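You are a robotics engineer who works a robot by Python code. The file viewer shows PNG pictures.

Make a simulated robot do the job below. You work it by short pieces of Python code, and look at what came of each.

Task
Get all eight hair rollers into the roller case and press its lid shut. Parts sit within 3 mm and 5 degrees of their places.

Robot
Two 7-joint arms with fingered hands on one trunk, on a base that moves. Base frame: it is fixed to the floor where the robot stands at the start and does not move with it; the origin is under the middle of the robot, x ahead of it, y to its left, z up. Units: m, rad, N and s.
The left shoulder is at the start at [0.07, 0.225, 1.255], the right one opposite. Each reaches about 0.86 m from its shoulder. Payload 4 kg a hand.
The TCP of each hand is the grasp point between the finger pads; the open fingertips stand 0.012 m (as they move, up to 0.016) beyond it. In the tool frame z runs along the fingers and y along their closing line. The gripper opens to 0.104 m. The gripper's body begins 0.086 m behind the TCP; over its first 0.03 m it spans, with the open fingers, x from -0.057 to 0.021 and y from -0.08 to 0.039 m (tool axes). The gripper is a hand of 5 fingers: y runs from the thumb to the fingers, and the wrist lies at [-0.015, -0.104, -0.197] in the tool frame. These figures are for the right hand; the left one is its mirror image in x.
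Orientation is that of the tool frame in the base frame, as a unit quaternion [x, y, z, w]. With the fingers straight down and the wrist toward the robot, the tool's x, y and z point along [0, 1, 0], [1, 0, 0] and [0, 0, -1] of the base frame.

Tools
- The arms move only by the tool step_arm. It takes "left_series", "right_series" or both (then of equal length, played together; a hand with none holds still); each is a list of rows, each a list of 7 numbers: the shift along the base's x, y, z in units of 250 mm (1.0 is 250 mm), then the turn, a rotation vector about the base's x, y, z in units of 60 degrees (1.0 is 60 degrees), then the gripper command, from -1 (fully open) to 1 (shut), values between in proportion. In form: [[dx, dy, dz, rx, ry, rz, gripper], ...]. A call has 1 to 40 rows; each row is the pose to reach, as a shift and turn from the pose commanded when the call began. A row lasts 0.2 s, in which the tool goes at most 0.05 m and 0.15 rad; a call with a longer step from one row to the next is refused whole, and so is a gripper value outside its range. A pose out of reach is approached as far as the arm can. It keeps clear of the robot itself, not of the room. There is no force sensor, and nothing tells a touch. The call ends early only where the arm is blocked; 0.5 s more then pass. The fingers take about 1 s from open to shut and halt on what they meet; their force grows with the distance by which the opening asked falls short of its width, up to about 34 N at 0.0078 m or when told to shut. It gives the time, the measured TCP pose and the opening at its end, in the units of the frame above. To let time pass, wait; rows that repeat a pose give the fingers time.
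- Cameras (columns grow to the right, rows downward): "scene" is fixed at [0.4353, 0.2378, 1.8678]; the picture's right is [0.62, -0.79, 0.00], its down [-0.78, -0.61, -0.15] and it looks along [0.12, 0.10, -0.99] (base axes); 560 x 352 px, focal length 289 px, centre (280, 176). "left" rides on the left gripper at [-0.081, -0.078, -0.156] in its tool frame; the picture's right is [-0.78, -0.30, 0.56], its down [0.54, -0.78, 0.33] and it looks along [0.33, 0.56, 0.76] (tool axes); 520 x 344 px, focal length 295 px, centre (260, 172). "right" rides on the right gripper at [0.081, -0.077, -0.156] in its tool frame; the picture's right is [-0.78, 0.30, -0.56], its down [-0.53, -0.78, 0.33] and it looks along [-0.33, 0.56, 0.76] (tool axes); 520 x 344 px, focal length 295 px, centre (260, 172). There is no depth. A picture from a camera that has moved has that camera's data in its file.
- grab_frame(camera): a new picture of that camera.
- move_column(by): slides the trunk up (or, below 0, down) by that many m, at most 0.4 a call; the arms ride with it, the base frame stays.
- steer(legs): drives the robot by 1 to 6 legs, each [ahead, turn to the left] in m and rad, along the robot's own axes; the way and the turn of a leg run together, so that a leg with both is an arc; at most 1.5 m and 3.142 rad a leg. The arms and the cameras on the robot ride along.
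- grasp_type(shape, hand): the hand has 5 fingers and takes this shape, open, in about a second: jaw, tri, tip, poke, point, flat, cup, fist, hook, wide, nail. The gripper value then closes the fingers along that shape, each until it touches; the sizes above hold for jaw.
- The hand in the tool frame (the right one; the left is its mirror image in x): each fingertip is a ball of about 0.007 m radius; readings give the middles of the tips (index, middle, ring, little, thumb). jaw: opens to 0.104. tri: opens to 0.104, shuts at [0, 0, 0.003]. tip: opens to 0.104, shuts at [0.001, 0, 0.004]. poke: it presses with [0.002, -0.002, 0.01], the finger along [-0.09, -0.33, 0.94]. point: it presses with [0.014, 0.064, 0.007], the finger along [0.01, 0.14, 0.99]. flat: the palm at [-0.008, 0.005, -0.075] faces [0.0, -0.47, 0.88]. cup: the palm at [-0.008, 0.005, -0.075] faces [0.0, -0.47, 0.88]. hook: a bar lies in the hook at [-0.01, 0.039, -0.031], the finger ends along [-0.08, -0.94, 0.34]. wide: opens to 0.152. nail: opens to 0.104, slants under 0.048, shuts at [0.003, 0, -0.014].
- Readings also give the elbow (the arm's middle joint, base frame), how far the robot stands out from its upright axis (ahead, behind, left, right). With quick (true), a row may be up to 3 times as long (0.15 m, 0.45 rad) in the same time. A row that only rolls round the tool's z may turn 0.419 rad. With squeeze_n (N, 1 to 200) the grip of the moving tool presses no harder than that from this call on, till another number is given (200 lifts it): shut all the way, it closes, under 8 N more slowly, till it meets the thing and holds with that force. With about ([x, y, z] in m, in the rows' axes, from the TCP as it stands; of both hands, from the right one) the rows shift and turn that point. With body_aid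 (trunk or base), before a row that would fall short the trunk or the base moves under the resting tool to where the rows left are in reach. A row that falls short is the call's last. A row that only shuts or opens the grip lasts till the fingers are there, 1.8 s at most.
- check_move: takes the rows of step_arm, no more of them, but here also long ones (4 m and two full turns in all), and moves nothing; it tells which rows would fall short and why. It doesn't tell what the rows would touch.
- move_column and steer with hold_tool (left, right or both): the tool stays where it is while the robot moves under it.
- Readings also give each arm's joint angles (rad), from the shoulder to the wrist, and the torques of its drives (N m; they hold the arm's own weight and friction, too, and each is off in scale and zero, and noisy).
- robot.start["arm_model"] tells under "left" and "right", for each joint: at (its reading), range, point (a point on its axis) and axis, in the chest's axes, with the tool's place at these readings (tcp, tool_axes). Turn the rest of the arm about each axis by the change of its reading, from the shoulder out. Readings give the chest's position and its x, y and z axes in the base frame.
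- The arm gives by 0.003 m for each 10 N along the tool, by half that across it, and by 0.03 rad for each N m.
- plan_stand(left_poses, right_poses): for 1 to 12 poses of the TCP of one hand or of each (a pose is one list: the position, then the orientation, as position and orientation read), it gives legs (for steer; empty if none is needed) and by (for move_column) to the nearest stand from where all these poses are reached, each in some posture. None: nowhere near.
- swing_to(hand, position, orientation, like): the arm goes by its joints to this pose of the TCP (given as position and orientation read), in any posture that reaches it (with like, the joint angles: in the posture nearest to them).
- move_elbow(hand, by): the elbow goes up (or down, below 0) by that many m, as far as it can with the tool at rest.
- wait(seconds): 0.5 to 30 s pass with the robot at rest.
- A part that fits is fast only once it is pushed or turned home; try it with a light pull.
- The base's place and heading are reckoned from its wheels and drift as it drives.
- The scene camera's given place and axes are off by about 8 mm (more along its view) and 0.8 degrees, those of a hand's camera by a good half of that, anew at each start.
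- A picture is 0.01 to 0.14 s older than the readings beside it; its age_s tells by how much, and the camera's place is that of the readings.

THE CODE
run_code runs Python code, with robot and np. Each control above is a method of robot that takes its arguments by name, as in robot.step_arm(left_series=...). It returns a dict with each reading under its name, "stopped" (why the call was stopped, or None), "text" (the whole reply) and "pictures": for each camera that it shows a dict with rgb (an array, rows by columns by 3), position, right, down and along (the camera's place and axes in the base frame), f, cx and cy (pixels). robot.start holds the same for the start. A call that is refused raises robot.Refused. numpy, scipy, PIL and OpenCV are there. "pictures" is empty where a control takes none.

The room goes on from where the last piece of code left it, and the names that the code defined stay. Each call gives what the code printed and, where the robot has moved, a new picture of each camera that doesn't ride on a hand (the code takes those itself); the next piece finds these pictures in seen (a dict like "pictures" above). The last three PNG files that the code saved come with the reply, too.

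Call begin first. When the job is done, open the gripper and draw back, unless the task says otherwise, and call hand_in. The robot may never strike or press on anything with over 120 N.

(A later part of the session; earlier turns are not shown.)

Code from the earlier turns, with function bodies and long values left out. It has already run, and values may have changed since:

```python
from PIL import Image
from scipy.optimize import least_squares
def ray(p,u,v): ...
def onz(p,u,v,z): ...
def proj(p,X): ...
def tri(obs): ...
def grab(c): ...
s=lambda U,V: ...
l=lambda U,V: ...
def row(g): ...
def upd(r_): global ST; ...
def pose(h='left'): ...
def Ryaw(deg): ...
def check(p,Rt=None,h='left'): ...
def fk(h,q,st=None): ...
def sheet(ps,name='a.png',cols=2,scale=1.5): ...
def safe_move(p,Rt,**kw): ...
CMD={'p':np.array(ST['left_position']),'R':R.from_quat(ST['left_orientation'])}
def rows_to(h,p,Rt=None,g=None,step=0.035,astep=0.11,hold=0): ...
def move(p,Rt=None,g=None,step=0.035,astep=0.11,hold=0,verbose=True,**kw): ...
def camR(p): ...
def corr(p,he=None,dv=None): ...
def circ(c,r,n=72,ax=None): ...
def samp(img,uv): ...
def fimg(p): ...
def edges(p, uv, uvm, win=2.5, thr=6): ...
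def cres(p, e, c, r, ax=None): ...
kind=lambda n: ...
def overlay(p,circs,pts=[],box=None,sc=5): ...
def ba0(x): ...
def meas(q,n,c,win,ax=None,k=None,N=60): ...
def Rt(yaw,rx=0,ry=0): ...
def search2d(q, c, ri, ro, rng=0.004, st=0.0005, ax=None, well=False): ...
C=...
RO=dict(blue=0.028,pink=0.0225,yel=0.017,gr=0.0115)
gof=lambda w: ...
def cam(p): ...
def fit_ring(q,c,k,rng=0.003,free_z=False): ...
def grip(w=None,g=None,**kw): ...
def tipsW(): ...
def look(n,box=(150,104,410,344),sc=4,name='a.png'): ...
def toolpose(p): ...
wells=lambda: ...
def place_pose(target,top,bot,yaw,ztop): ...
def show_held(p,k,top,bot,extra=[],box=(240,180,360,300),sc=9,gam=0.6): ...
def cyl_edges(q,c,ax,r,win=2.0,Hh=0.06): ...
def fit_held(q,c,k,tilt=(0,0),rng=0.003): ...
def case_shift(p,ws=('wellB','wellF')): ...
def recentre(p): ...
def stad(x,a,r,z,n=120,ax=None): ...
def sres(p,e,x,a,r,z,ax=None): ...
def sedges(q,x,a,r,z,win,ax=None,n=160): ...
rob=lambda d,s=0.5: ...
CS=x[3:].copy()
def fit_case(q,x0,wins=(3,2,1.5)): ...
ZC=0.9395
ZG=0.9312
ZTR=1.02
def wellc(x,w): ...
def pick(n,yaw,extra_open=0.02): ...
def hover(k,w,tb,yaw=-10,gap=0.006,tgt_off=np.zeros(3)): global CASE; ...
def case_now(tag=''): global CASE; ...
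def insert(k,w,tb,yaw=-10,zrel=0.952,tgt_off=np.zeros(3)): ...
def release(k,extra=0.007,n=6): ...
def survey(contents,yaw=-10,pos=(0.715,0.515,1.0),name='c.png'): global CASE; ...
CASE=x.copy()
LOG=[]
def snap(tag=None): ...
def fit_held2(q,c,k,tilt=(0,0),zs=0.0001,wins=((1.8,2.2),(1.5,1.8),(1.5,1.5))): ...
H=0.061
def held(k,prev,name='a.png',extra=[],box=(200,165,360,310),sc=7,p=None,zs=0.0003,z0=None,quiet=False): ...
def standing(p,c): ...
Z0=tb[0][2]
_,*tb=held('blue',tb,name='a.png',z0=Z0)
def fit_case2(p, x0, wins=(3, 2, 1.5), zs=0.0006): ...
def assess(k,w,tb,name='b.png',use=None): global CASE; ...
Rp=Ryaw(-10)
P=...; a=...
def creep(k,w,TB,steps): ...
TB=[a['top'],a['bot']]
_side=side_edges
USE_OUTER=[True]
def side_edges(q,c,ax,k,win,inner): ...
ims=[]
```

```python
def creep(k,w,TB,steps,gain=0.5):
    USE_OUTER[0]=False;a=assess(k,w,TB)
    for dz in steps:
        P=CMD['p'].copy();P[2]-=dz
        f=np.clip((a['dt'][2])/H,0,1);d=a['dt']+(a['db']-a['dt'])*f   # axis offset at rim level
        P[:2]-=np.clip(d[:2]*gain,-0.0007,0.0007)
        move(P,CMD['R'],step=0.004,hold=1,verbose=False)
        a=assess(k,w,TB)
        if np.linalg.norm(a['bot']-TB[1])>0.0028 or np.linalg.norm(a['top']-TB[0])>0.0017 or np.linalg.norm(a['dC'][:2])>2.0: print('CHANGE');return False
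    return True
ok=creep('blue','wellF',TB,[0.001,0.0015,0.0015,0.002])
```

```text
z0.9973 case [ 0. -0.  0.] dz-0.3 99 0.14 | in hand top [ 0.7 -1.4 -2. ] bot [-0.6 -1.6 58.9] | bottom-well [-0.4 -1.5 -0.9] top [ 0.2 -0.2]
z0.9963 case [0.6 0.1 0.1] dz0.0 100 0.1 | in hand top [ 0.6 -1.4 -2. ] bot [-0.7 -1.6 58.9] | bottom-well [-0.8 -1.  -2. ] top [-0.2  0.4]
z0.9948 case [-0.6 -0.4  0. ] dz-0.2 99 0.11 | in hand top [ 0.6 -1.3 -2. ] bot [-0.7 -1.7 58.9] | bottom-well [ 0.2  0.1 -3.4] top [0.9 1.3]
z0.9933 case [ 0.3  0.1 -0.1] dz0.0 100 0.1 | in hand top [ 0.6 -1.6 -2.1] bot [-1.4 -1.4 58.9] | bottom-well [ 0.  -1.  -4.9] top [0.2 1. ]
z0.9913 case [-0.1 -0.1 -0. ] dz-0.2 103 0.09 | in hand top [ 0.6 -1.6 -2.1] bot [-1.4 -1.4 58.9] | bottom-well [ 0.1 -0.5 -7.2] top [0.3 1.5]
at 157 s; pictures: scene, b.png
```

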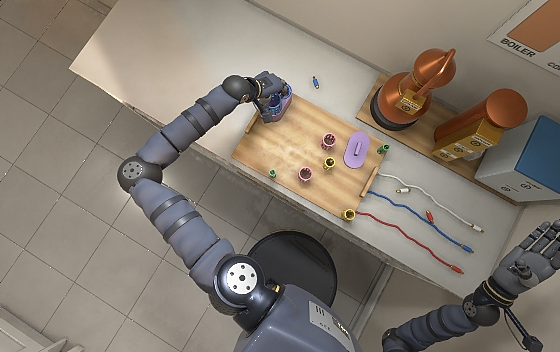

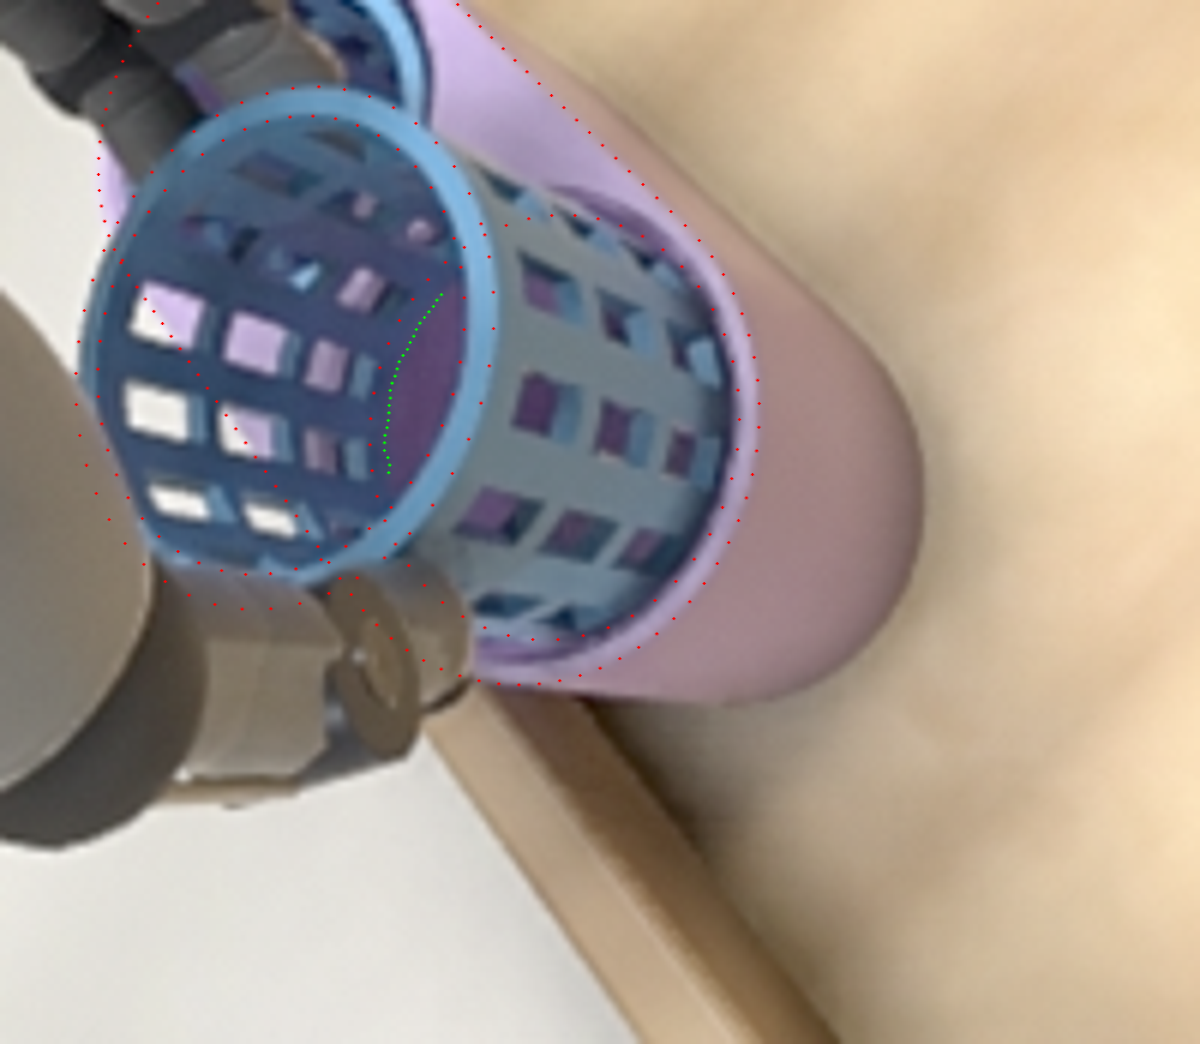

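```python
def creep(k,w,TB,steps,gain=0.5,tgt=np.zeros(2),zrim=0.0):
    USE_OUTER[0]=False;a=assess(k,w,TB)
    for dz in steps:
        P=CMD['p'].copy();P[2]-=dz
        zb=a['db'][2]-dz-zrim;f=np.clip(-zb/2/H,0,1);d=a['db']+(a['dt']-a['db'])*f   # axis offset at the middle of the sunk part
        P[:2]-=np.clip((d[:2]-tgt)*gain,-0.0007,0.0007)
        move(P,CMD['R'],step=0.004,hold=1,verbose=False)
        a=assess(k,w,TB)
        if np.linalg.norm(a['bot']-TB[1])>0.0028 or np.linalg.norm(a['top']-TB[0])>0.0017 or np.linalg.norm(a['dC'][:2])>2.0: print('CHANGE');return False
        TB[0]=(TB[0]+a['top'])/2;TB[1]=(TB[1]+a['bot'])/2
    return True
TB=[np.array([0.6,-1.6,-2.1])/1000,np.array([-1.4,-1.4,58.9])/1000]
ok=creep('blue','wellF',TB,[(CMD['p'][2]-0.952)/4]*4)
if ok:
    release('blue');case_now('released')
    OFFS=survey(dict(wellB=['blue'],wellF=['blue']),pos=(0.72,0.525,1.0))
```

```text
z0.9913 case [0. 0. 0.] dz-0.2 102 0.1 | in hand top [ 0.6 -1.6 -2.1] bot [-1.3 -1.4 58.9] | bottom-well [ 0.1 -0.4 -7.2] top [0.3 1.5]
z0.9815 case [-0.2 -0.6 -0. ] dz-0.7 100 0.13 | in hand top [ 0.6 -1.7 -2.1] bot [-1.6 -1.3 58.9] | bottom-well [  0.2  -0.1 -16.6] top [0.4 2.2]
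z0.9716 case [-0.3  0.4  0.2] dz-0.0 103 0.09 | in hand top [ 0.5 -1.7 -2.2] bot [-2.1 -1.1 58.8] | bottom-well [  0.5  -1.2 -26.6] top [0.5 1.6]
z0.9618 case [ 0.2 -0.   0.1] dz-0.2 103 0.1 | in hand top [ 0.4 -1.8 -2.2] bot [-2.1 -1.4 58.7] | bottom-well [ -0.2  -0.8 -36.1] top [-0.   1.7]
z0.9520 case [ 0.   0.4 -0.1] dz-0.5 100 0.08 | in hand top [-0.4 -1.8 -2.4] bot [-1.3 -1.6 58.6] | bottom-well [ -0.2  -0.5 -45.1] top [-0.1  0.4]
 released 0.0646 162.9
 case released [ 0.7 -0.1  0.2] 112 0.11
 case [ 1.3 -0.6  0.1] 155 0.21
wellB blue [-0.3  1.7] 129 0.16
wellF blue [-1.   0.2] 158 0.17
at 165 s; pictures: scene, b.png, c.png
```

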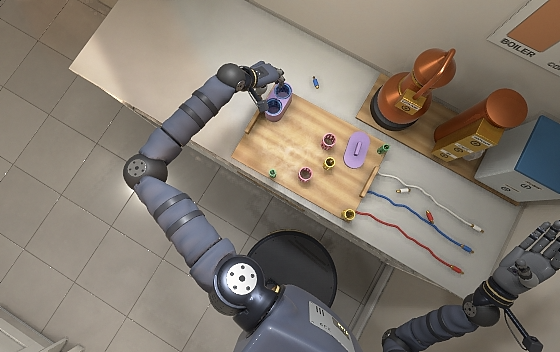

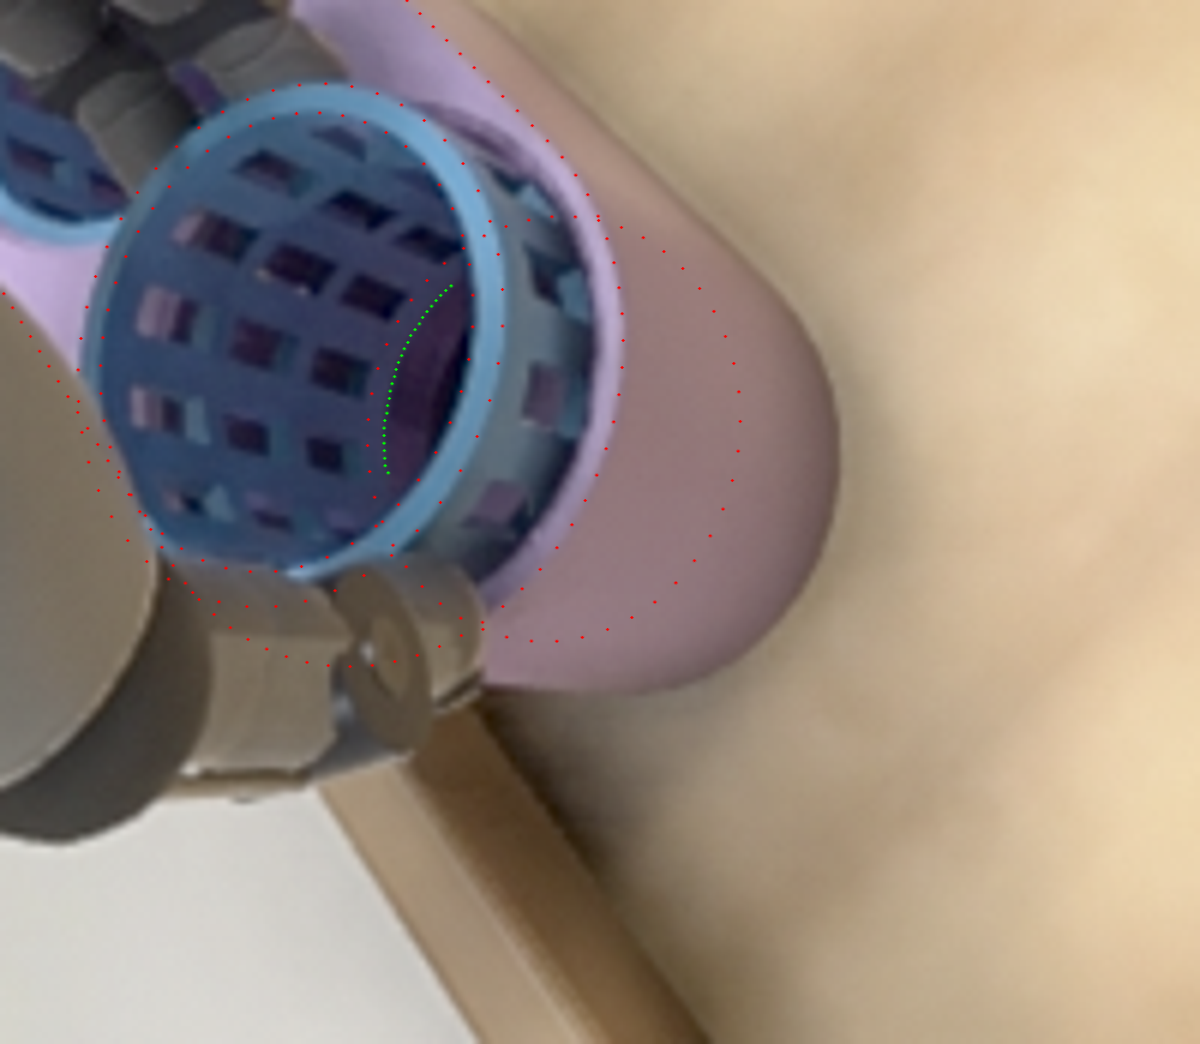

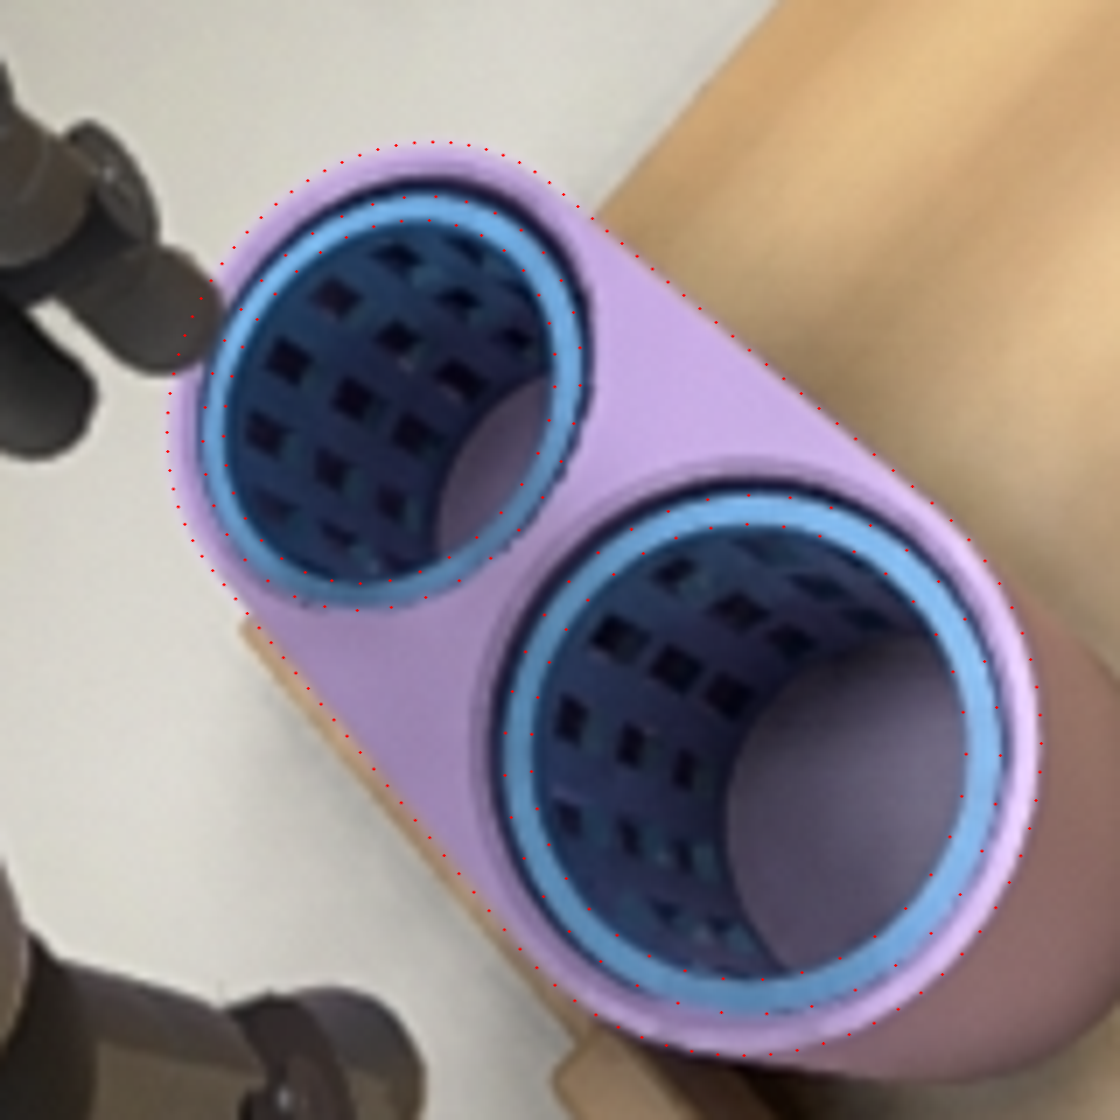

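```python
def pick(n,yaw,extra_open=0.02,sq=12):
    global Z0
    k=kind(n);USE_OUTER[0]=True
    if CMD['p'][2]<0.995: move([*CMD['p'][:2],1.0],CMD['R'],step=0.02,verbose=False)
    if not safe_move([*C[n][:2],1.0],Ryaw(yaw),g=gof(2*RO[k]+extra_open),verbose=False): return None
    if not safe_move([*C[n][:2],0.957],Ryaw(yaw),step=0.02,hold=1,verbose=False): return None
    c,ok=look(n,name='a.png')
    if not ok: print('not where expected');return None
    c=(c*2+C[n])/3
    Pxy=c-Ryaw(yaw).apply([0.0002,-0.0008,0])
    move([*Pxy[:2],ZG],Ryaw(yaw),step=0.012,hold=1,verbose=False)
    p=snap();c2,nn,e=fit_ring(cam(p),c,k);print(' before closing',np.round((c2-c)*1000,1),nn,round(e,2))
    if nn<60 or np.linalg.norm(c2-c)>0.003: print('moved');Image.fromarray(p['rgb']).save('b.png');return None
    tb=standing(p,c2);Z0=tb[0][2]-0.0002
    _,*tb=held(k,tb,p=p,name=None,z0=Z0)
    grip(g=1.0,squeeze_n=sq)
    _,*tb=held(k,tb,name=None,z0=Z0)
    move([*Pxy[:2],ZG+0.02],Ryaw(yaw),step=0.008,verbose=False)
    _,*tb=held(k,tb,name=None,z0=Z0)
    move([*Pxy[:2],ZTR],Ryaw(yaw),step=0.02,hold=1)
    _,*tb=held(k,tb,name='a.png',z0=Z0)
    return tb
def hover(k,w,TB,tgt,yaw=-10,gaps=(0.010,0.004)):
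    USE_OUTER[0]=True
    tilt=np.degrees(np.linalg.norm((TB[0]-TB[1])[:2])/H)
    P,Rp=place_pose(wellc(CASE,w)+np.r_[tgt,0],TB[0],TB[1],yaw,ZTR+0.002)
    if not safe_move(P,Rp,step=0.03,hold=1,verbose=False): return None
    a=assess(k,w,TB)
    for gap in gaps:
        if not a['good'] or np.linalg.norm(a['db'][:2]-tgt)>0.005: print('off');return None
        P=CMD['p'].copy();P[:2]-=(a['db'][:2]-tgt)*0.7;P[2]=ZC+TB[1][2]+gap
        move(P,Rp,step=0.005,hold=1,verbose=False);a=assess(k,w,TB)
    return [a['top'],a['bot']]
TB=pick('pinkB',-25)
if TB: TB2=hover('pink','wellB',TB,OFFS['wellB','blue'][:2])
```

```text
pinkB [0.7332 0.2781 0.9329] d [-0.1 -0.   0. ] 175 0.11
 before closing [-0.3  0.2  0. ] 158 0.18
held top [ 0.1 -1.4 -2.2] bot [-0.  -1.4 58.8] tilt [-0.   0.2] [(71, 0.01), (87, 0.04), (66, 0.04), (0, None)]
open 0.0377 tips [[-0.0091, 0.0241, 0.0038], [0.0089, 0.0242, 0.004], [-0.0003, -0.029, 0.0031]]
held top [ 0.3 -1.9 -2.3] bot [-1.3 -2.5 58.6] tilt [-1.2  1.3] [(70, 0.03), (72, 0.06), (65, 0.04), (0, None)]
held top [ 0.4 -2.4 -2.4] bot [-0.6 -2.3 58.6] tilt [-0.8  0.6] [(75, -0.01), (61, 0.16), (62, 0.01), (0, None)]
at [0.7335 0.2778 1.0203] err [-0.4  0.2  0.3] ang [0.1  0.06 0.09] open 0.0367 t 173.0
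held top [ 0.5 -1.9 -2.2] bot [-0.7 -1.8 58.8] tilt [-1.   0.6] [(77, -0.0), (61, 0.06), (66, 0.03), (0, None)]
z1.0198 case [-1.8 -0.1 -0.1] dz-1.3 106 0.13 | in hand top [ 0.2 -2.1 -2.7] bot [-1.2 -2.2 58.3] | bottom-well [ 0.9  1.3 23.2] top [1.3 1.6]
z1.0083 case [ 0.1 -0.3  0. ] dz-1.1 107 0.11 | in hand top [ 0.  -2.1 -2.6] bot [-1.8 -2.3 58.4] | bottom-well [-0.3  1.3 11.7] top [0.3 1.9]
z1.0023 case [ 0.1 -0.3  0.2] dz-1.2 105 0.11 | in hand top [ 0.  -2.1 -2.6] bot [-1.8 -2.2 58.4] | bottom-well [-0.2  1.7  5.5] top [0.2 2.4]
at 177 s; pictures: scene, a.png, b.png
```

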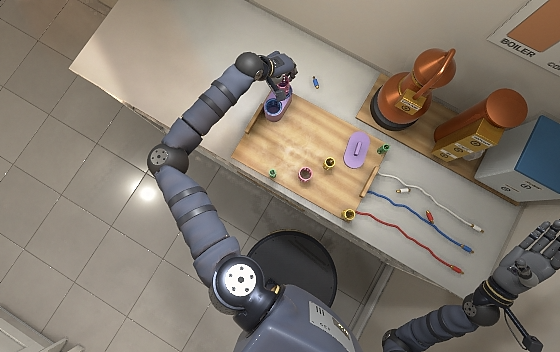

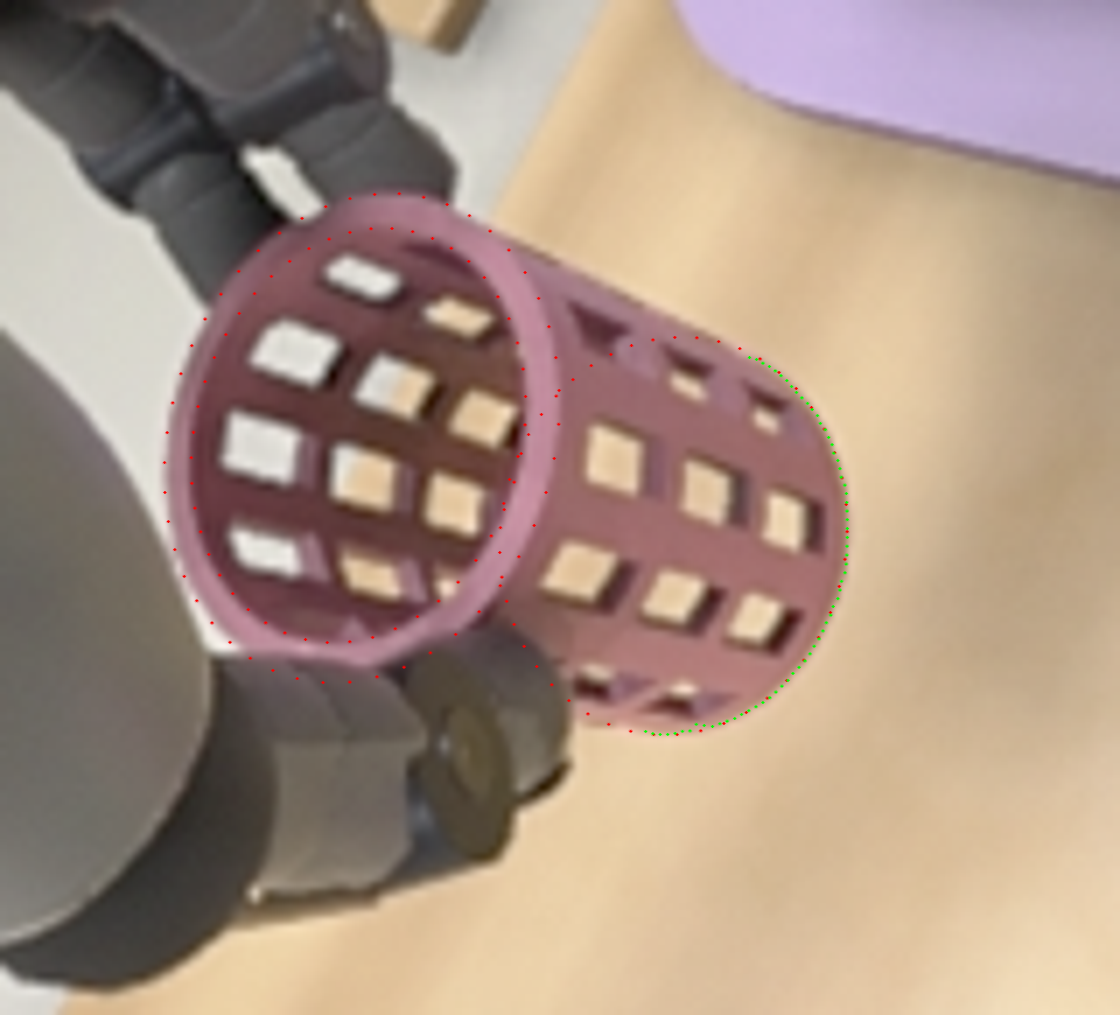

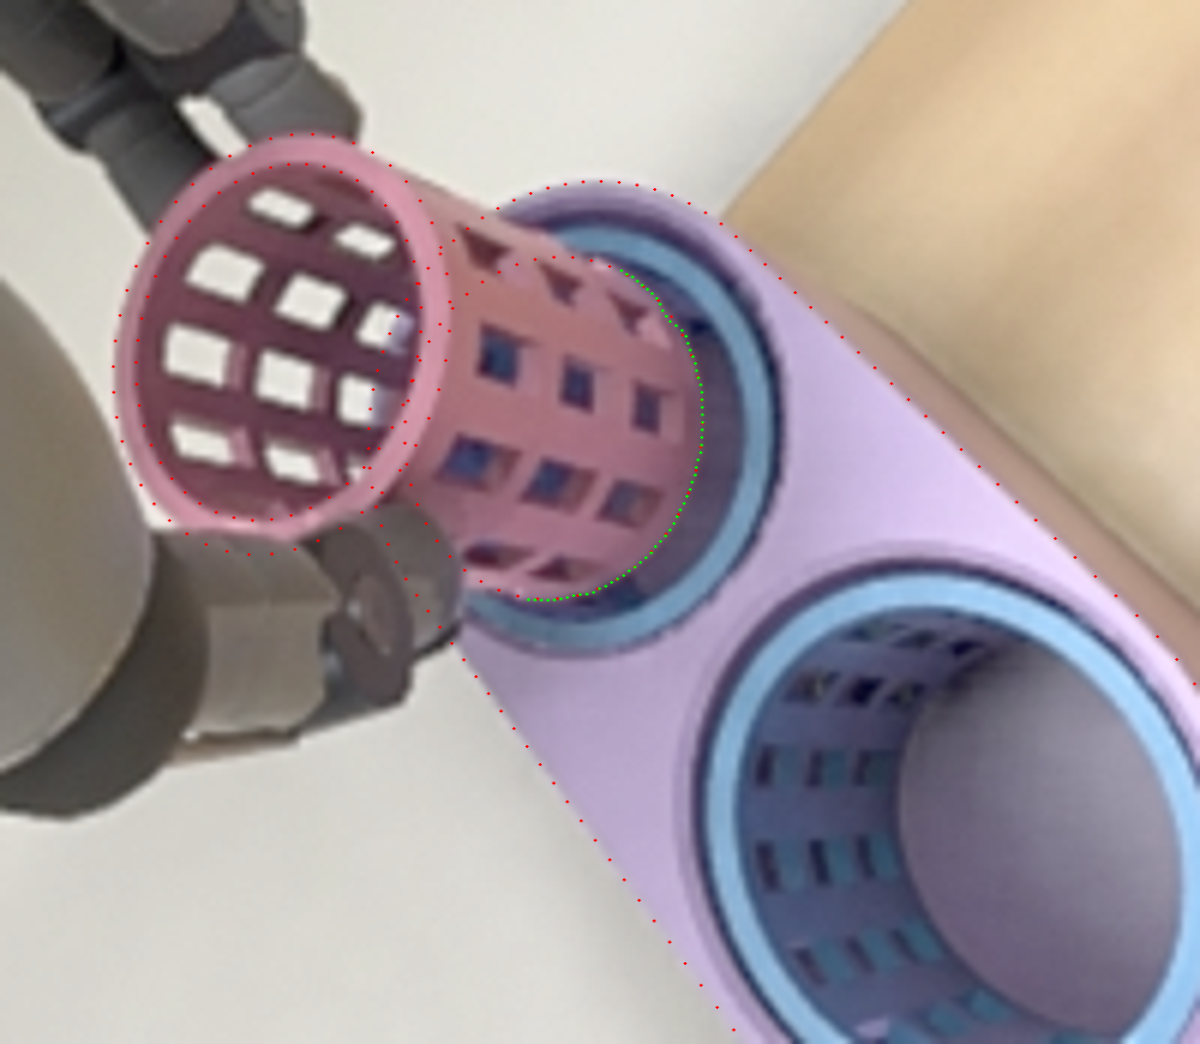

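```python
def creep(k,w,TB,steps,gain=0.5,tgt=np.zeros(2),outer=False):
    USE_OUTER[0]=outer;a=assess(k,w,TB);ref=[a['top'],a['bot']]
    for dz in steps:
        P=CMD['p'].copy();P[2]-=dz
        db,dt=a['db'],a['dt']
        if not outer and k!='blue':
            t,Rtool=toolpose(a['p']);db=dt+Rtool.apply(TB[1]-TB[0])
        f=np.clip(-(db[2]-dz+0.003)/2/H,0,1);d=db+(dt-db)*f
        P[:2]-=np.clip((d[:2]-tgt)*gain,-0.0007,0.0007)
        move(P,CMD['R'],step=0.004,hold=1,verbose=False)
        a=assess(k,w,TB)
        if np.linalg.norm(a['bot']-ref[1])>0.003 or np.linalg.norm(a['top']-ref[0])>0.0017 or np.linalg.norm(a['dC'][:2])>2.2: print('CHANGE');return False
    return True
def put(k,w,TB,entry,final,zrel=0.9515):
    if not creep(k,w,TB,[0.004,0.003],tgt=entry,outer=True): return False
    if not creep(k,w,TB,[0.003,0.004],tgt=entry): return False
    if not creep(k,w,TB,[(CMD['p'][2]-zrel)/4]*4,tgt=final,gain=0.7): return False
    release(k);return True
CONT=dict(wellB=['blue'],wellF=['blue'])
en=OFFS['wellB','blue'][:2]
if put('pink','wellB',TB2,en,en*0.35):
    CONT['wellB'].append('pink');OFFS=survey(CONT,pos=(0.735,0.525,1.0))
```

```text
z1.0023 case [ 0.  0. -0.] dz-1.2 105 0.11 | in hand top [ 0.  -2.1 -2.6] bot [-1.8 -2.2 58.4] | bottom-well [-0.3  1.7  5.5] top [0.2 2.4]
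z0.9983 case [ 0.2  0.6 -0.2] dz-0.9 101 0.09 | in hand top [ 0.1 -2.1 -2.6] bot [-1.7 -2.2 58.4] | bottom-well [-0.4  1.3  1.7] top [0.  1.9]
z0.9953 case [0.1 0.3 0.1] dz-0.6 95 0.09 | in hand top [ 0.1 -2.1 -2.5] bot [-1.6 -2.1 58.5] | bottom-well [-0.4  1.4 -2. ] top [0.1 1.8]
z0.9953 case [-0.  0. -0.] dz-0.5 96 0.1 | in hand top [ 0.4 -1.7 -1.9] bot [-1.1 -0.9 59.1] | bottom-well [ 1.   1.7 -2.6] top [0.5 2.1]
z0.9923 case [-0.2 -0.6  0. ] dz-0.6 98 0.1 | in hand top [ 0.4 -1.7 -1.9] bot [-1.1 -0.8 59.1] | bottom-well [ 1.1  2.2 -5.8] top [0.6 2.7]
z0.9883 case [ 0.1  0.5 -0. ] dz-0.9 102 0.11 | in hand top [ 0.4 -1.8 -1.9] bot [-0.7 -0.8 59. ] | bottom-well [ 1.   2.  -9.1] top [0.2 2.1]
z0.9883 case [ 0. -0. -0.] dz-0.9 103 0.14 | in hand top [ 0.4 -1.8 -1.9] bot [-0.7 -0.8 59. ] | bottom-well [ 1.   2.  -9.1] top [0.2 2.1]
z0.9791 case [0.1 0.2 0.1] dz-0.7 94 0.09 | in hand top [ 0.4 -1.8 -2. ] bot [-0.7 -0.8 59. ] | bottom-well [  1.    1.  -18.4] top [0.2 1.3]
z0.9699 case [ 0.6  0.3 -0.1] dz-1.0 94 0.1 | in hand top [ 0.3 -1.8 -2. ] bot [-0.7 -0.8 59. ] | bottom-well [  0.5   0.9 -27.5] top [-0.4  1. ]
z0.9607 case [-0.3 -0.4  0. ] dz-0.7 88 0.11 | in hand top [ 0.3 -1.8 -2. ] bot [-0.7 -0.9 59. ] | bottom-well [  0.9   1.3 -37.2] top [0.3 1.4]
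z0.9515 case [-0.7  0.6  0. ] dz-1.3 87 0.09 | in hand top [ 0.3 -1.8 -2.1] bot [-0.6 -1.1 58.9] | bottom-well [  1.5   0.5 -45.5] top [0.9 0.5]
 released 0.0545 185.6
 case [ 0.6 -1.8  1.4] 160 0.17
wellB blue [-0.1  1.6] 129 0.13
wellB pink [-0.3  1.6] 159 0.11
wellF blue [-1.   0.2] 114 0.08
at 188 s; pictures: scene, b.png, c.png
```

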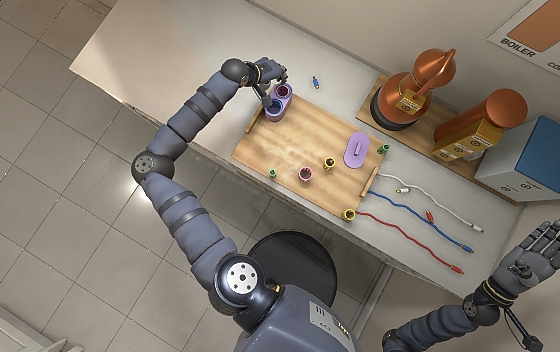

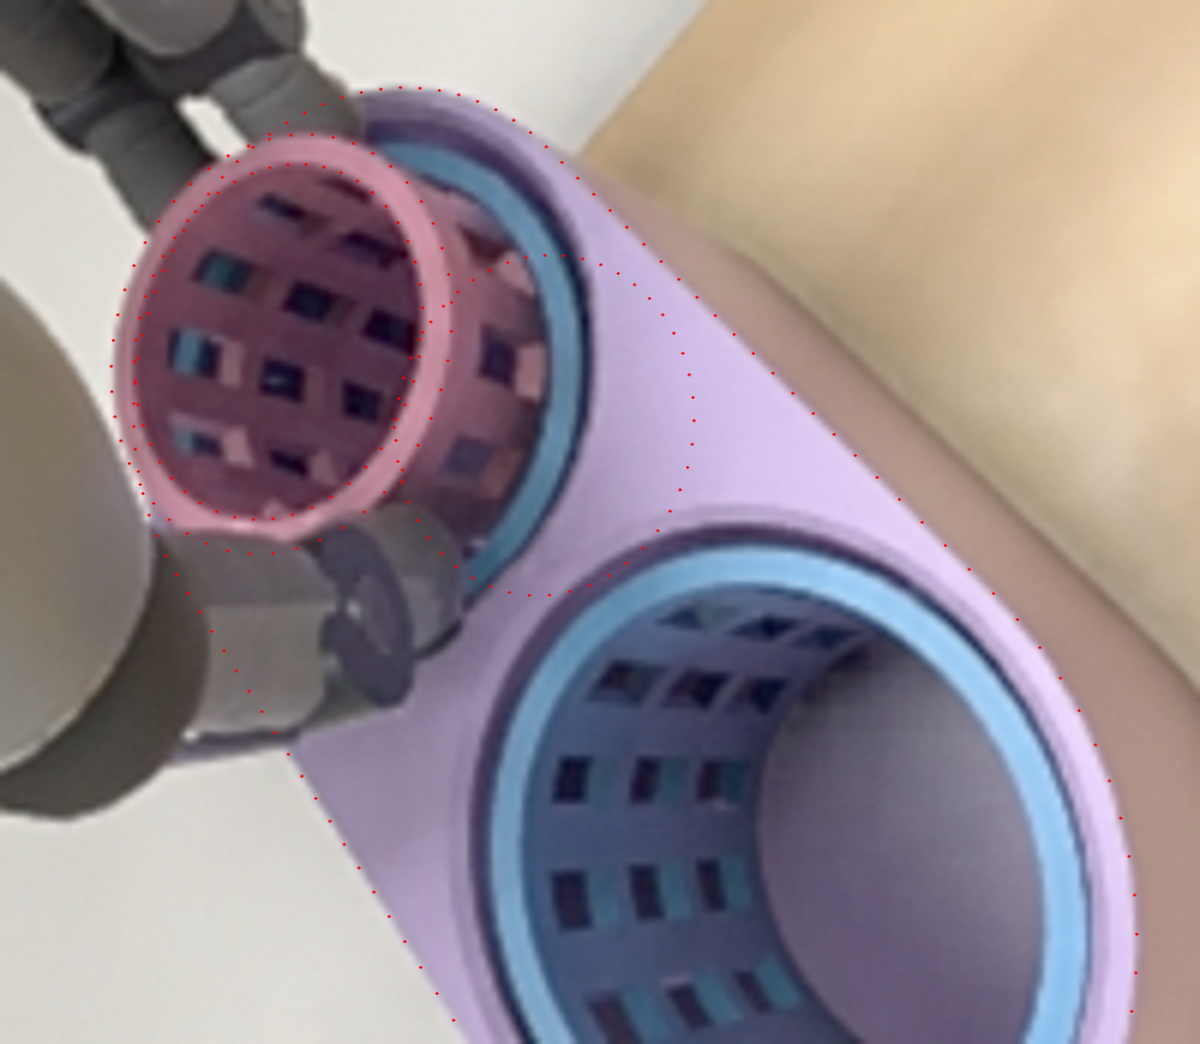

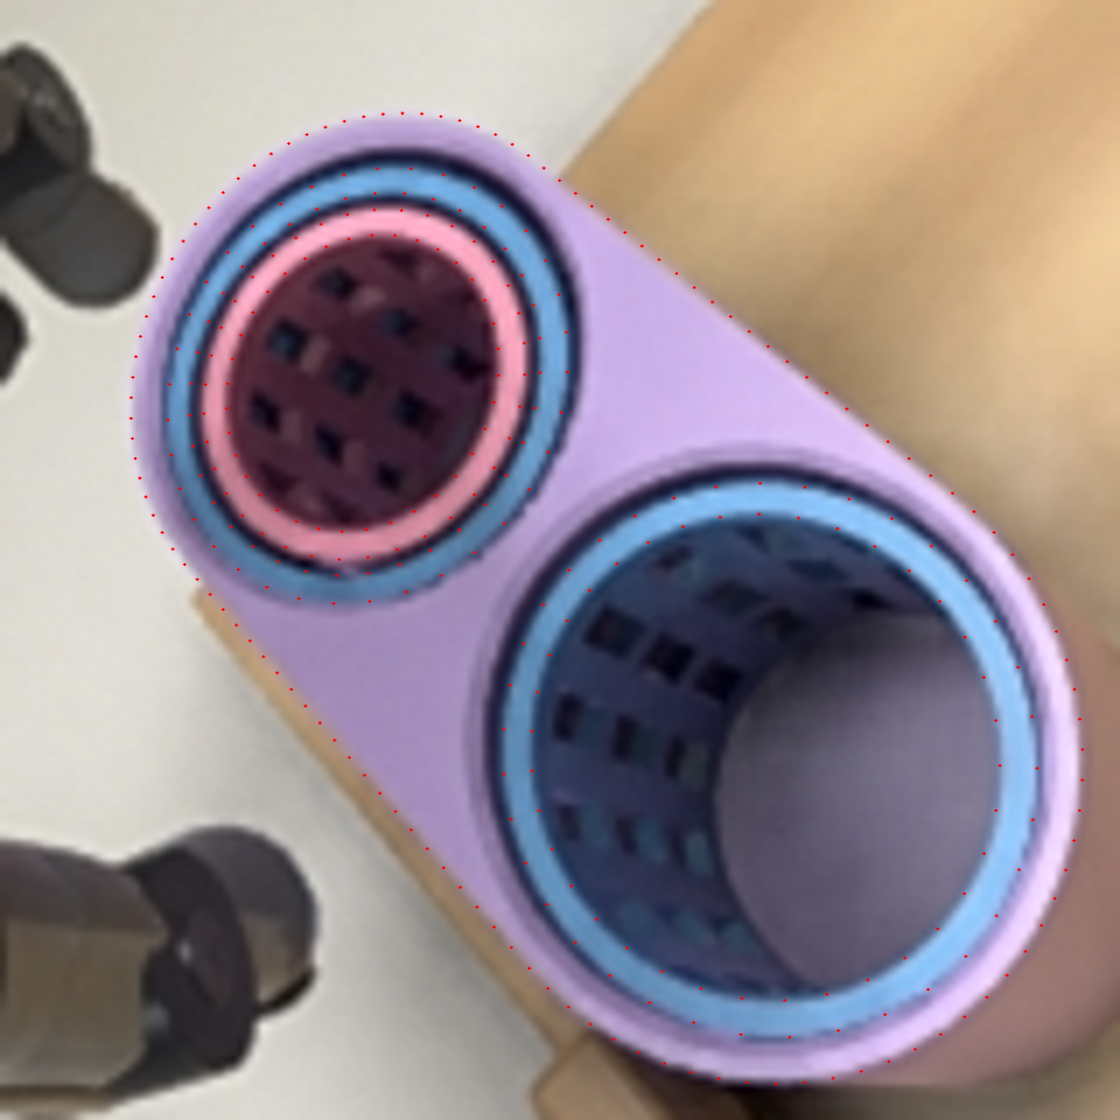

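```python
def job(n,w,yaw,outerk,frac=0.35,zrel=0.9515):
    global OFFS
    k=kind(n);TB=pick(n,yaw)
    if not TB: return False
    if np.linalg.norm(TB[1][:2]-TB[0][:2])>0.004: print('tilted');return False
    en=OFFS[w,outerk][:2];TB2=hover(k,w,TB,en)
    if not TB2: return False
    if not put(k,w,TB2,en,en*frac,zrel): return False
    case_now('released')
    CONT[w].append(k);OFFS=survey(CONT,pos=(0.73,0.522,1.0));return True
job('pinkF','wellF',-25,'blue')
```

```text
pinkF [0.5907 0.2696 0.9329] d [-0.1  0.5  0. ] 176 0.17
 before closing [-0.3 -0.4  0. ] 155 0.16
held top [-0.5 -1.1 -1.8] bot [-0.7 -1.1 59.2] tilt [-0.1  0.3] [(70, 0.15), (84, -0.07), (66, 0.03), (0, None)]
open 0.038 tips [[-0.0085, 0.0259, 0.0038], [0.0088, 0.0262, 0.0043], [0.0001, -0.029, 0.003]]
held top [-0.4 -0.9 -2. ] bot [-1.7 -1.5 59. ] tilt [-0.7  1.2] [(63, 0.14), (79, -0.04), (66, 0.03), (0, None)]
held top [-0.6 -0.9 -2. ] bot [-1.1 -1.2 59. ] tilt [-0.1  0.6] [(65, 0.12), (78, -0.02), (63, 0.02), (0, None)]
at [0.5921 0.2688 1.0195] err [ 0.7 -0.1 -0.5] ang [ 0.13  0.22 -0.07] open 0.0372 t 196.1
held top [-0.2 -0.9 -2. ] bot [-1.5 -0.8 59. ] tilt [-1.1  0.6] [(74, 0.15), (77, 0.01), (66, 0.01), (0, None)]
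z1.0200 case [ 0.2 -0.3  0.1] dz-0.2 120 0.1 | in hand top [-0.3 -1.  -2.3] bot [-2.  -1.2 58.7] | bottom-well [-1.8  0.3 21.8] top [-1.4  0.4]
z1.0085 case [ 0.1  0.5 -0.1] dz-0.5 108 0.14 | in hand top [-0.3 -1.  -2.3] bot [-1.9 -1.2 58.7] | bottom-well [-1.3 -0.2 10.6] top [-0.9 -0.2]
z1.0025 case [-0.3 -0.5 -0. ] dz-0.1 105 0.09 | in hand top [-0.3 -1.  -2.2] bot [-1.8 -1.2 58.8] | bottom-well [-0.6  0.5  4.7] top [-0.3  0.5]
z1.0025 case [-0.  0.  0.] dz-0.0 106 0.1 | in hand top [-0.3 -1.  -2.2] bot [-1.8 -1.2 58.8] | bottom-well [-0.6  0.5  4.7] top [-0.3  0.5]
z0.9985 case [0.1 0.2 0.1] dz0.1 104 0.1 | in hand top [-0.2 -0.9 -2.1] bot [-1.5 -1.  58.9] | bottom-well [-0.8  0.4  0.1] top [-0.5  0.2]
z0.9955 case [-0.3 -0.3  0. ] dz-0.5 106 0.12 | in hand top [-0.1 -0.8 -1.9] bot [-1.1 -0.7 59.1] | bottom-well [-0.3  1.  -2.7] top [-0.2  0.5]
z0.9955 case [ 0. -0. -0.] dz-0.5 106 0.14 | in hand top [-0.  -0.7 -1.7] bot [-1.  -0.1 59.3] | bottom-well [ 0.3  1.  -2.8] top [-0.1  0.6]
z0.9925 case [ 0.2  0.  -0. ] dz0.1 106 0.1 | in hand top [-0.  -0.7 -1.7] bot [-1.1 -0.  59.2] | bottom-well [-0.1  0.7 -6.2] top [-0.6  0.3]
z0.9885 case [-0.1 -0.1 -0.1] dz-0.2 112 0.12 | in hand top [-0.  -0.7 -1.8] bot [-1.  -0.2 59.2] | bottom-well [ -0.2   0.6 -10. ] top [-0.5  0.2]
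z0.9885 case [0.1 0.  0.1] dz-0.3 110 0.09 | in hand top [-0.  -0.7 -1.8] bot [-1.1 -0.2 59.2] | bottom-well [ -0.3   0.6 -10. ] top [-0.6  0.3]
z0.9793 case [0.5 0.3 0. ] dz-0.2 109 0.08 | in hand top [-0.  -0.7 -1.8] bot [-1.  -0.1 59.2] | bottom-well [ -0.3   0.2 -19.3] top [-0.6 -0.1]
z0.9700 case [-0.6 -0.1 -0.1] dz-0.3 110 0.1 | in hand top [-0.  -0.7 -1.8] bot [-1.1 -0.1 59.2] | bottom-well [  1.    0.4 -28.3] top [0.5 0.1]
z0.9608 case [0.1 0.2 0.1] dz-0.3 114 0.12 | in hand top [ 0.  -0.6 -1.8] bot [-0.9  0.1 59.2] | bottom-well [  0.6   0.6 -37.7] top [ 0. -0.]
z0.9515 case [-0.2 -0.1  0.1] dz-1.4 93 0.1 | in hand top [-0.4 -0.6 -1.8] bot [ 0.6  0.2 59.2] | bottom-well [  1.3   2.  -45.7] top [ 0.1 -0.4]
 released 0.0532 209.0
 case released [ 9.8 -1.   1.4] 137 0.34
 case [ 9.9 -0.4  1.5] 152 0.15
wellB blue [-0.2  1.6] 141 0.18
wellB pink [-0.4  1.5] 123 0.12
wellF blue [-1.1 -0.1] 146 0.14
wellF pink [-1.7 -2.4] 167 0.11
at 211 s; pictures: scene, a.png, b.png, c.png
```

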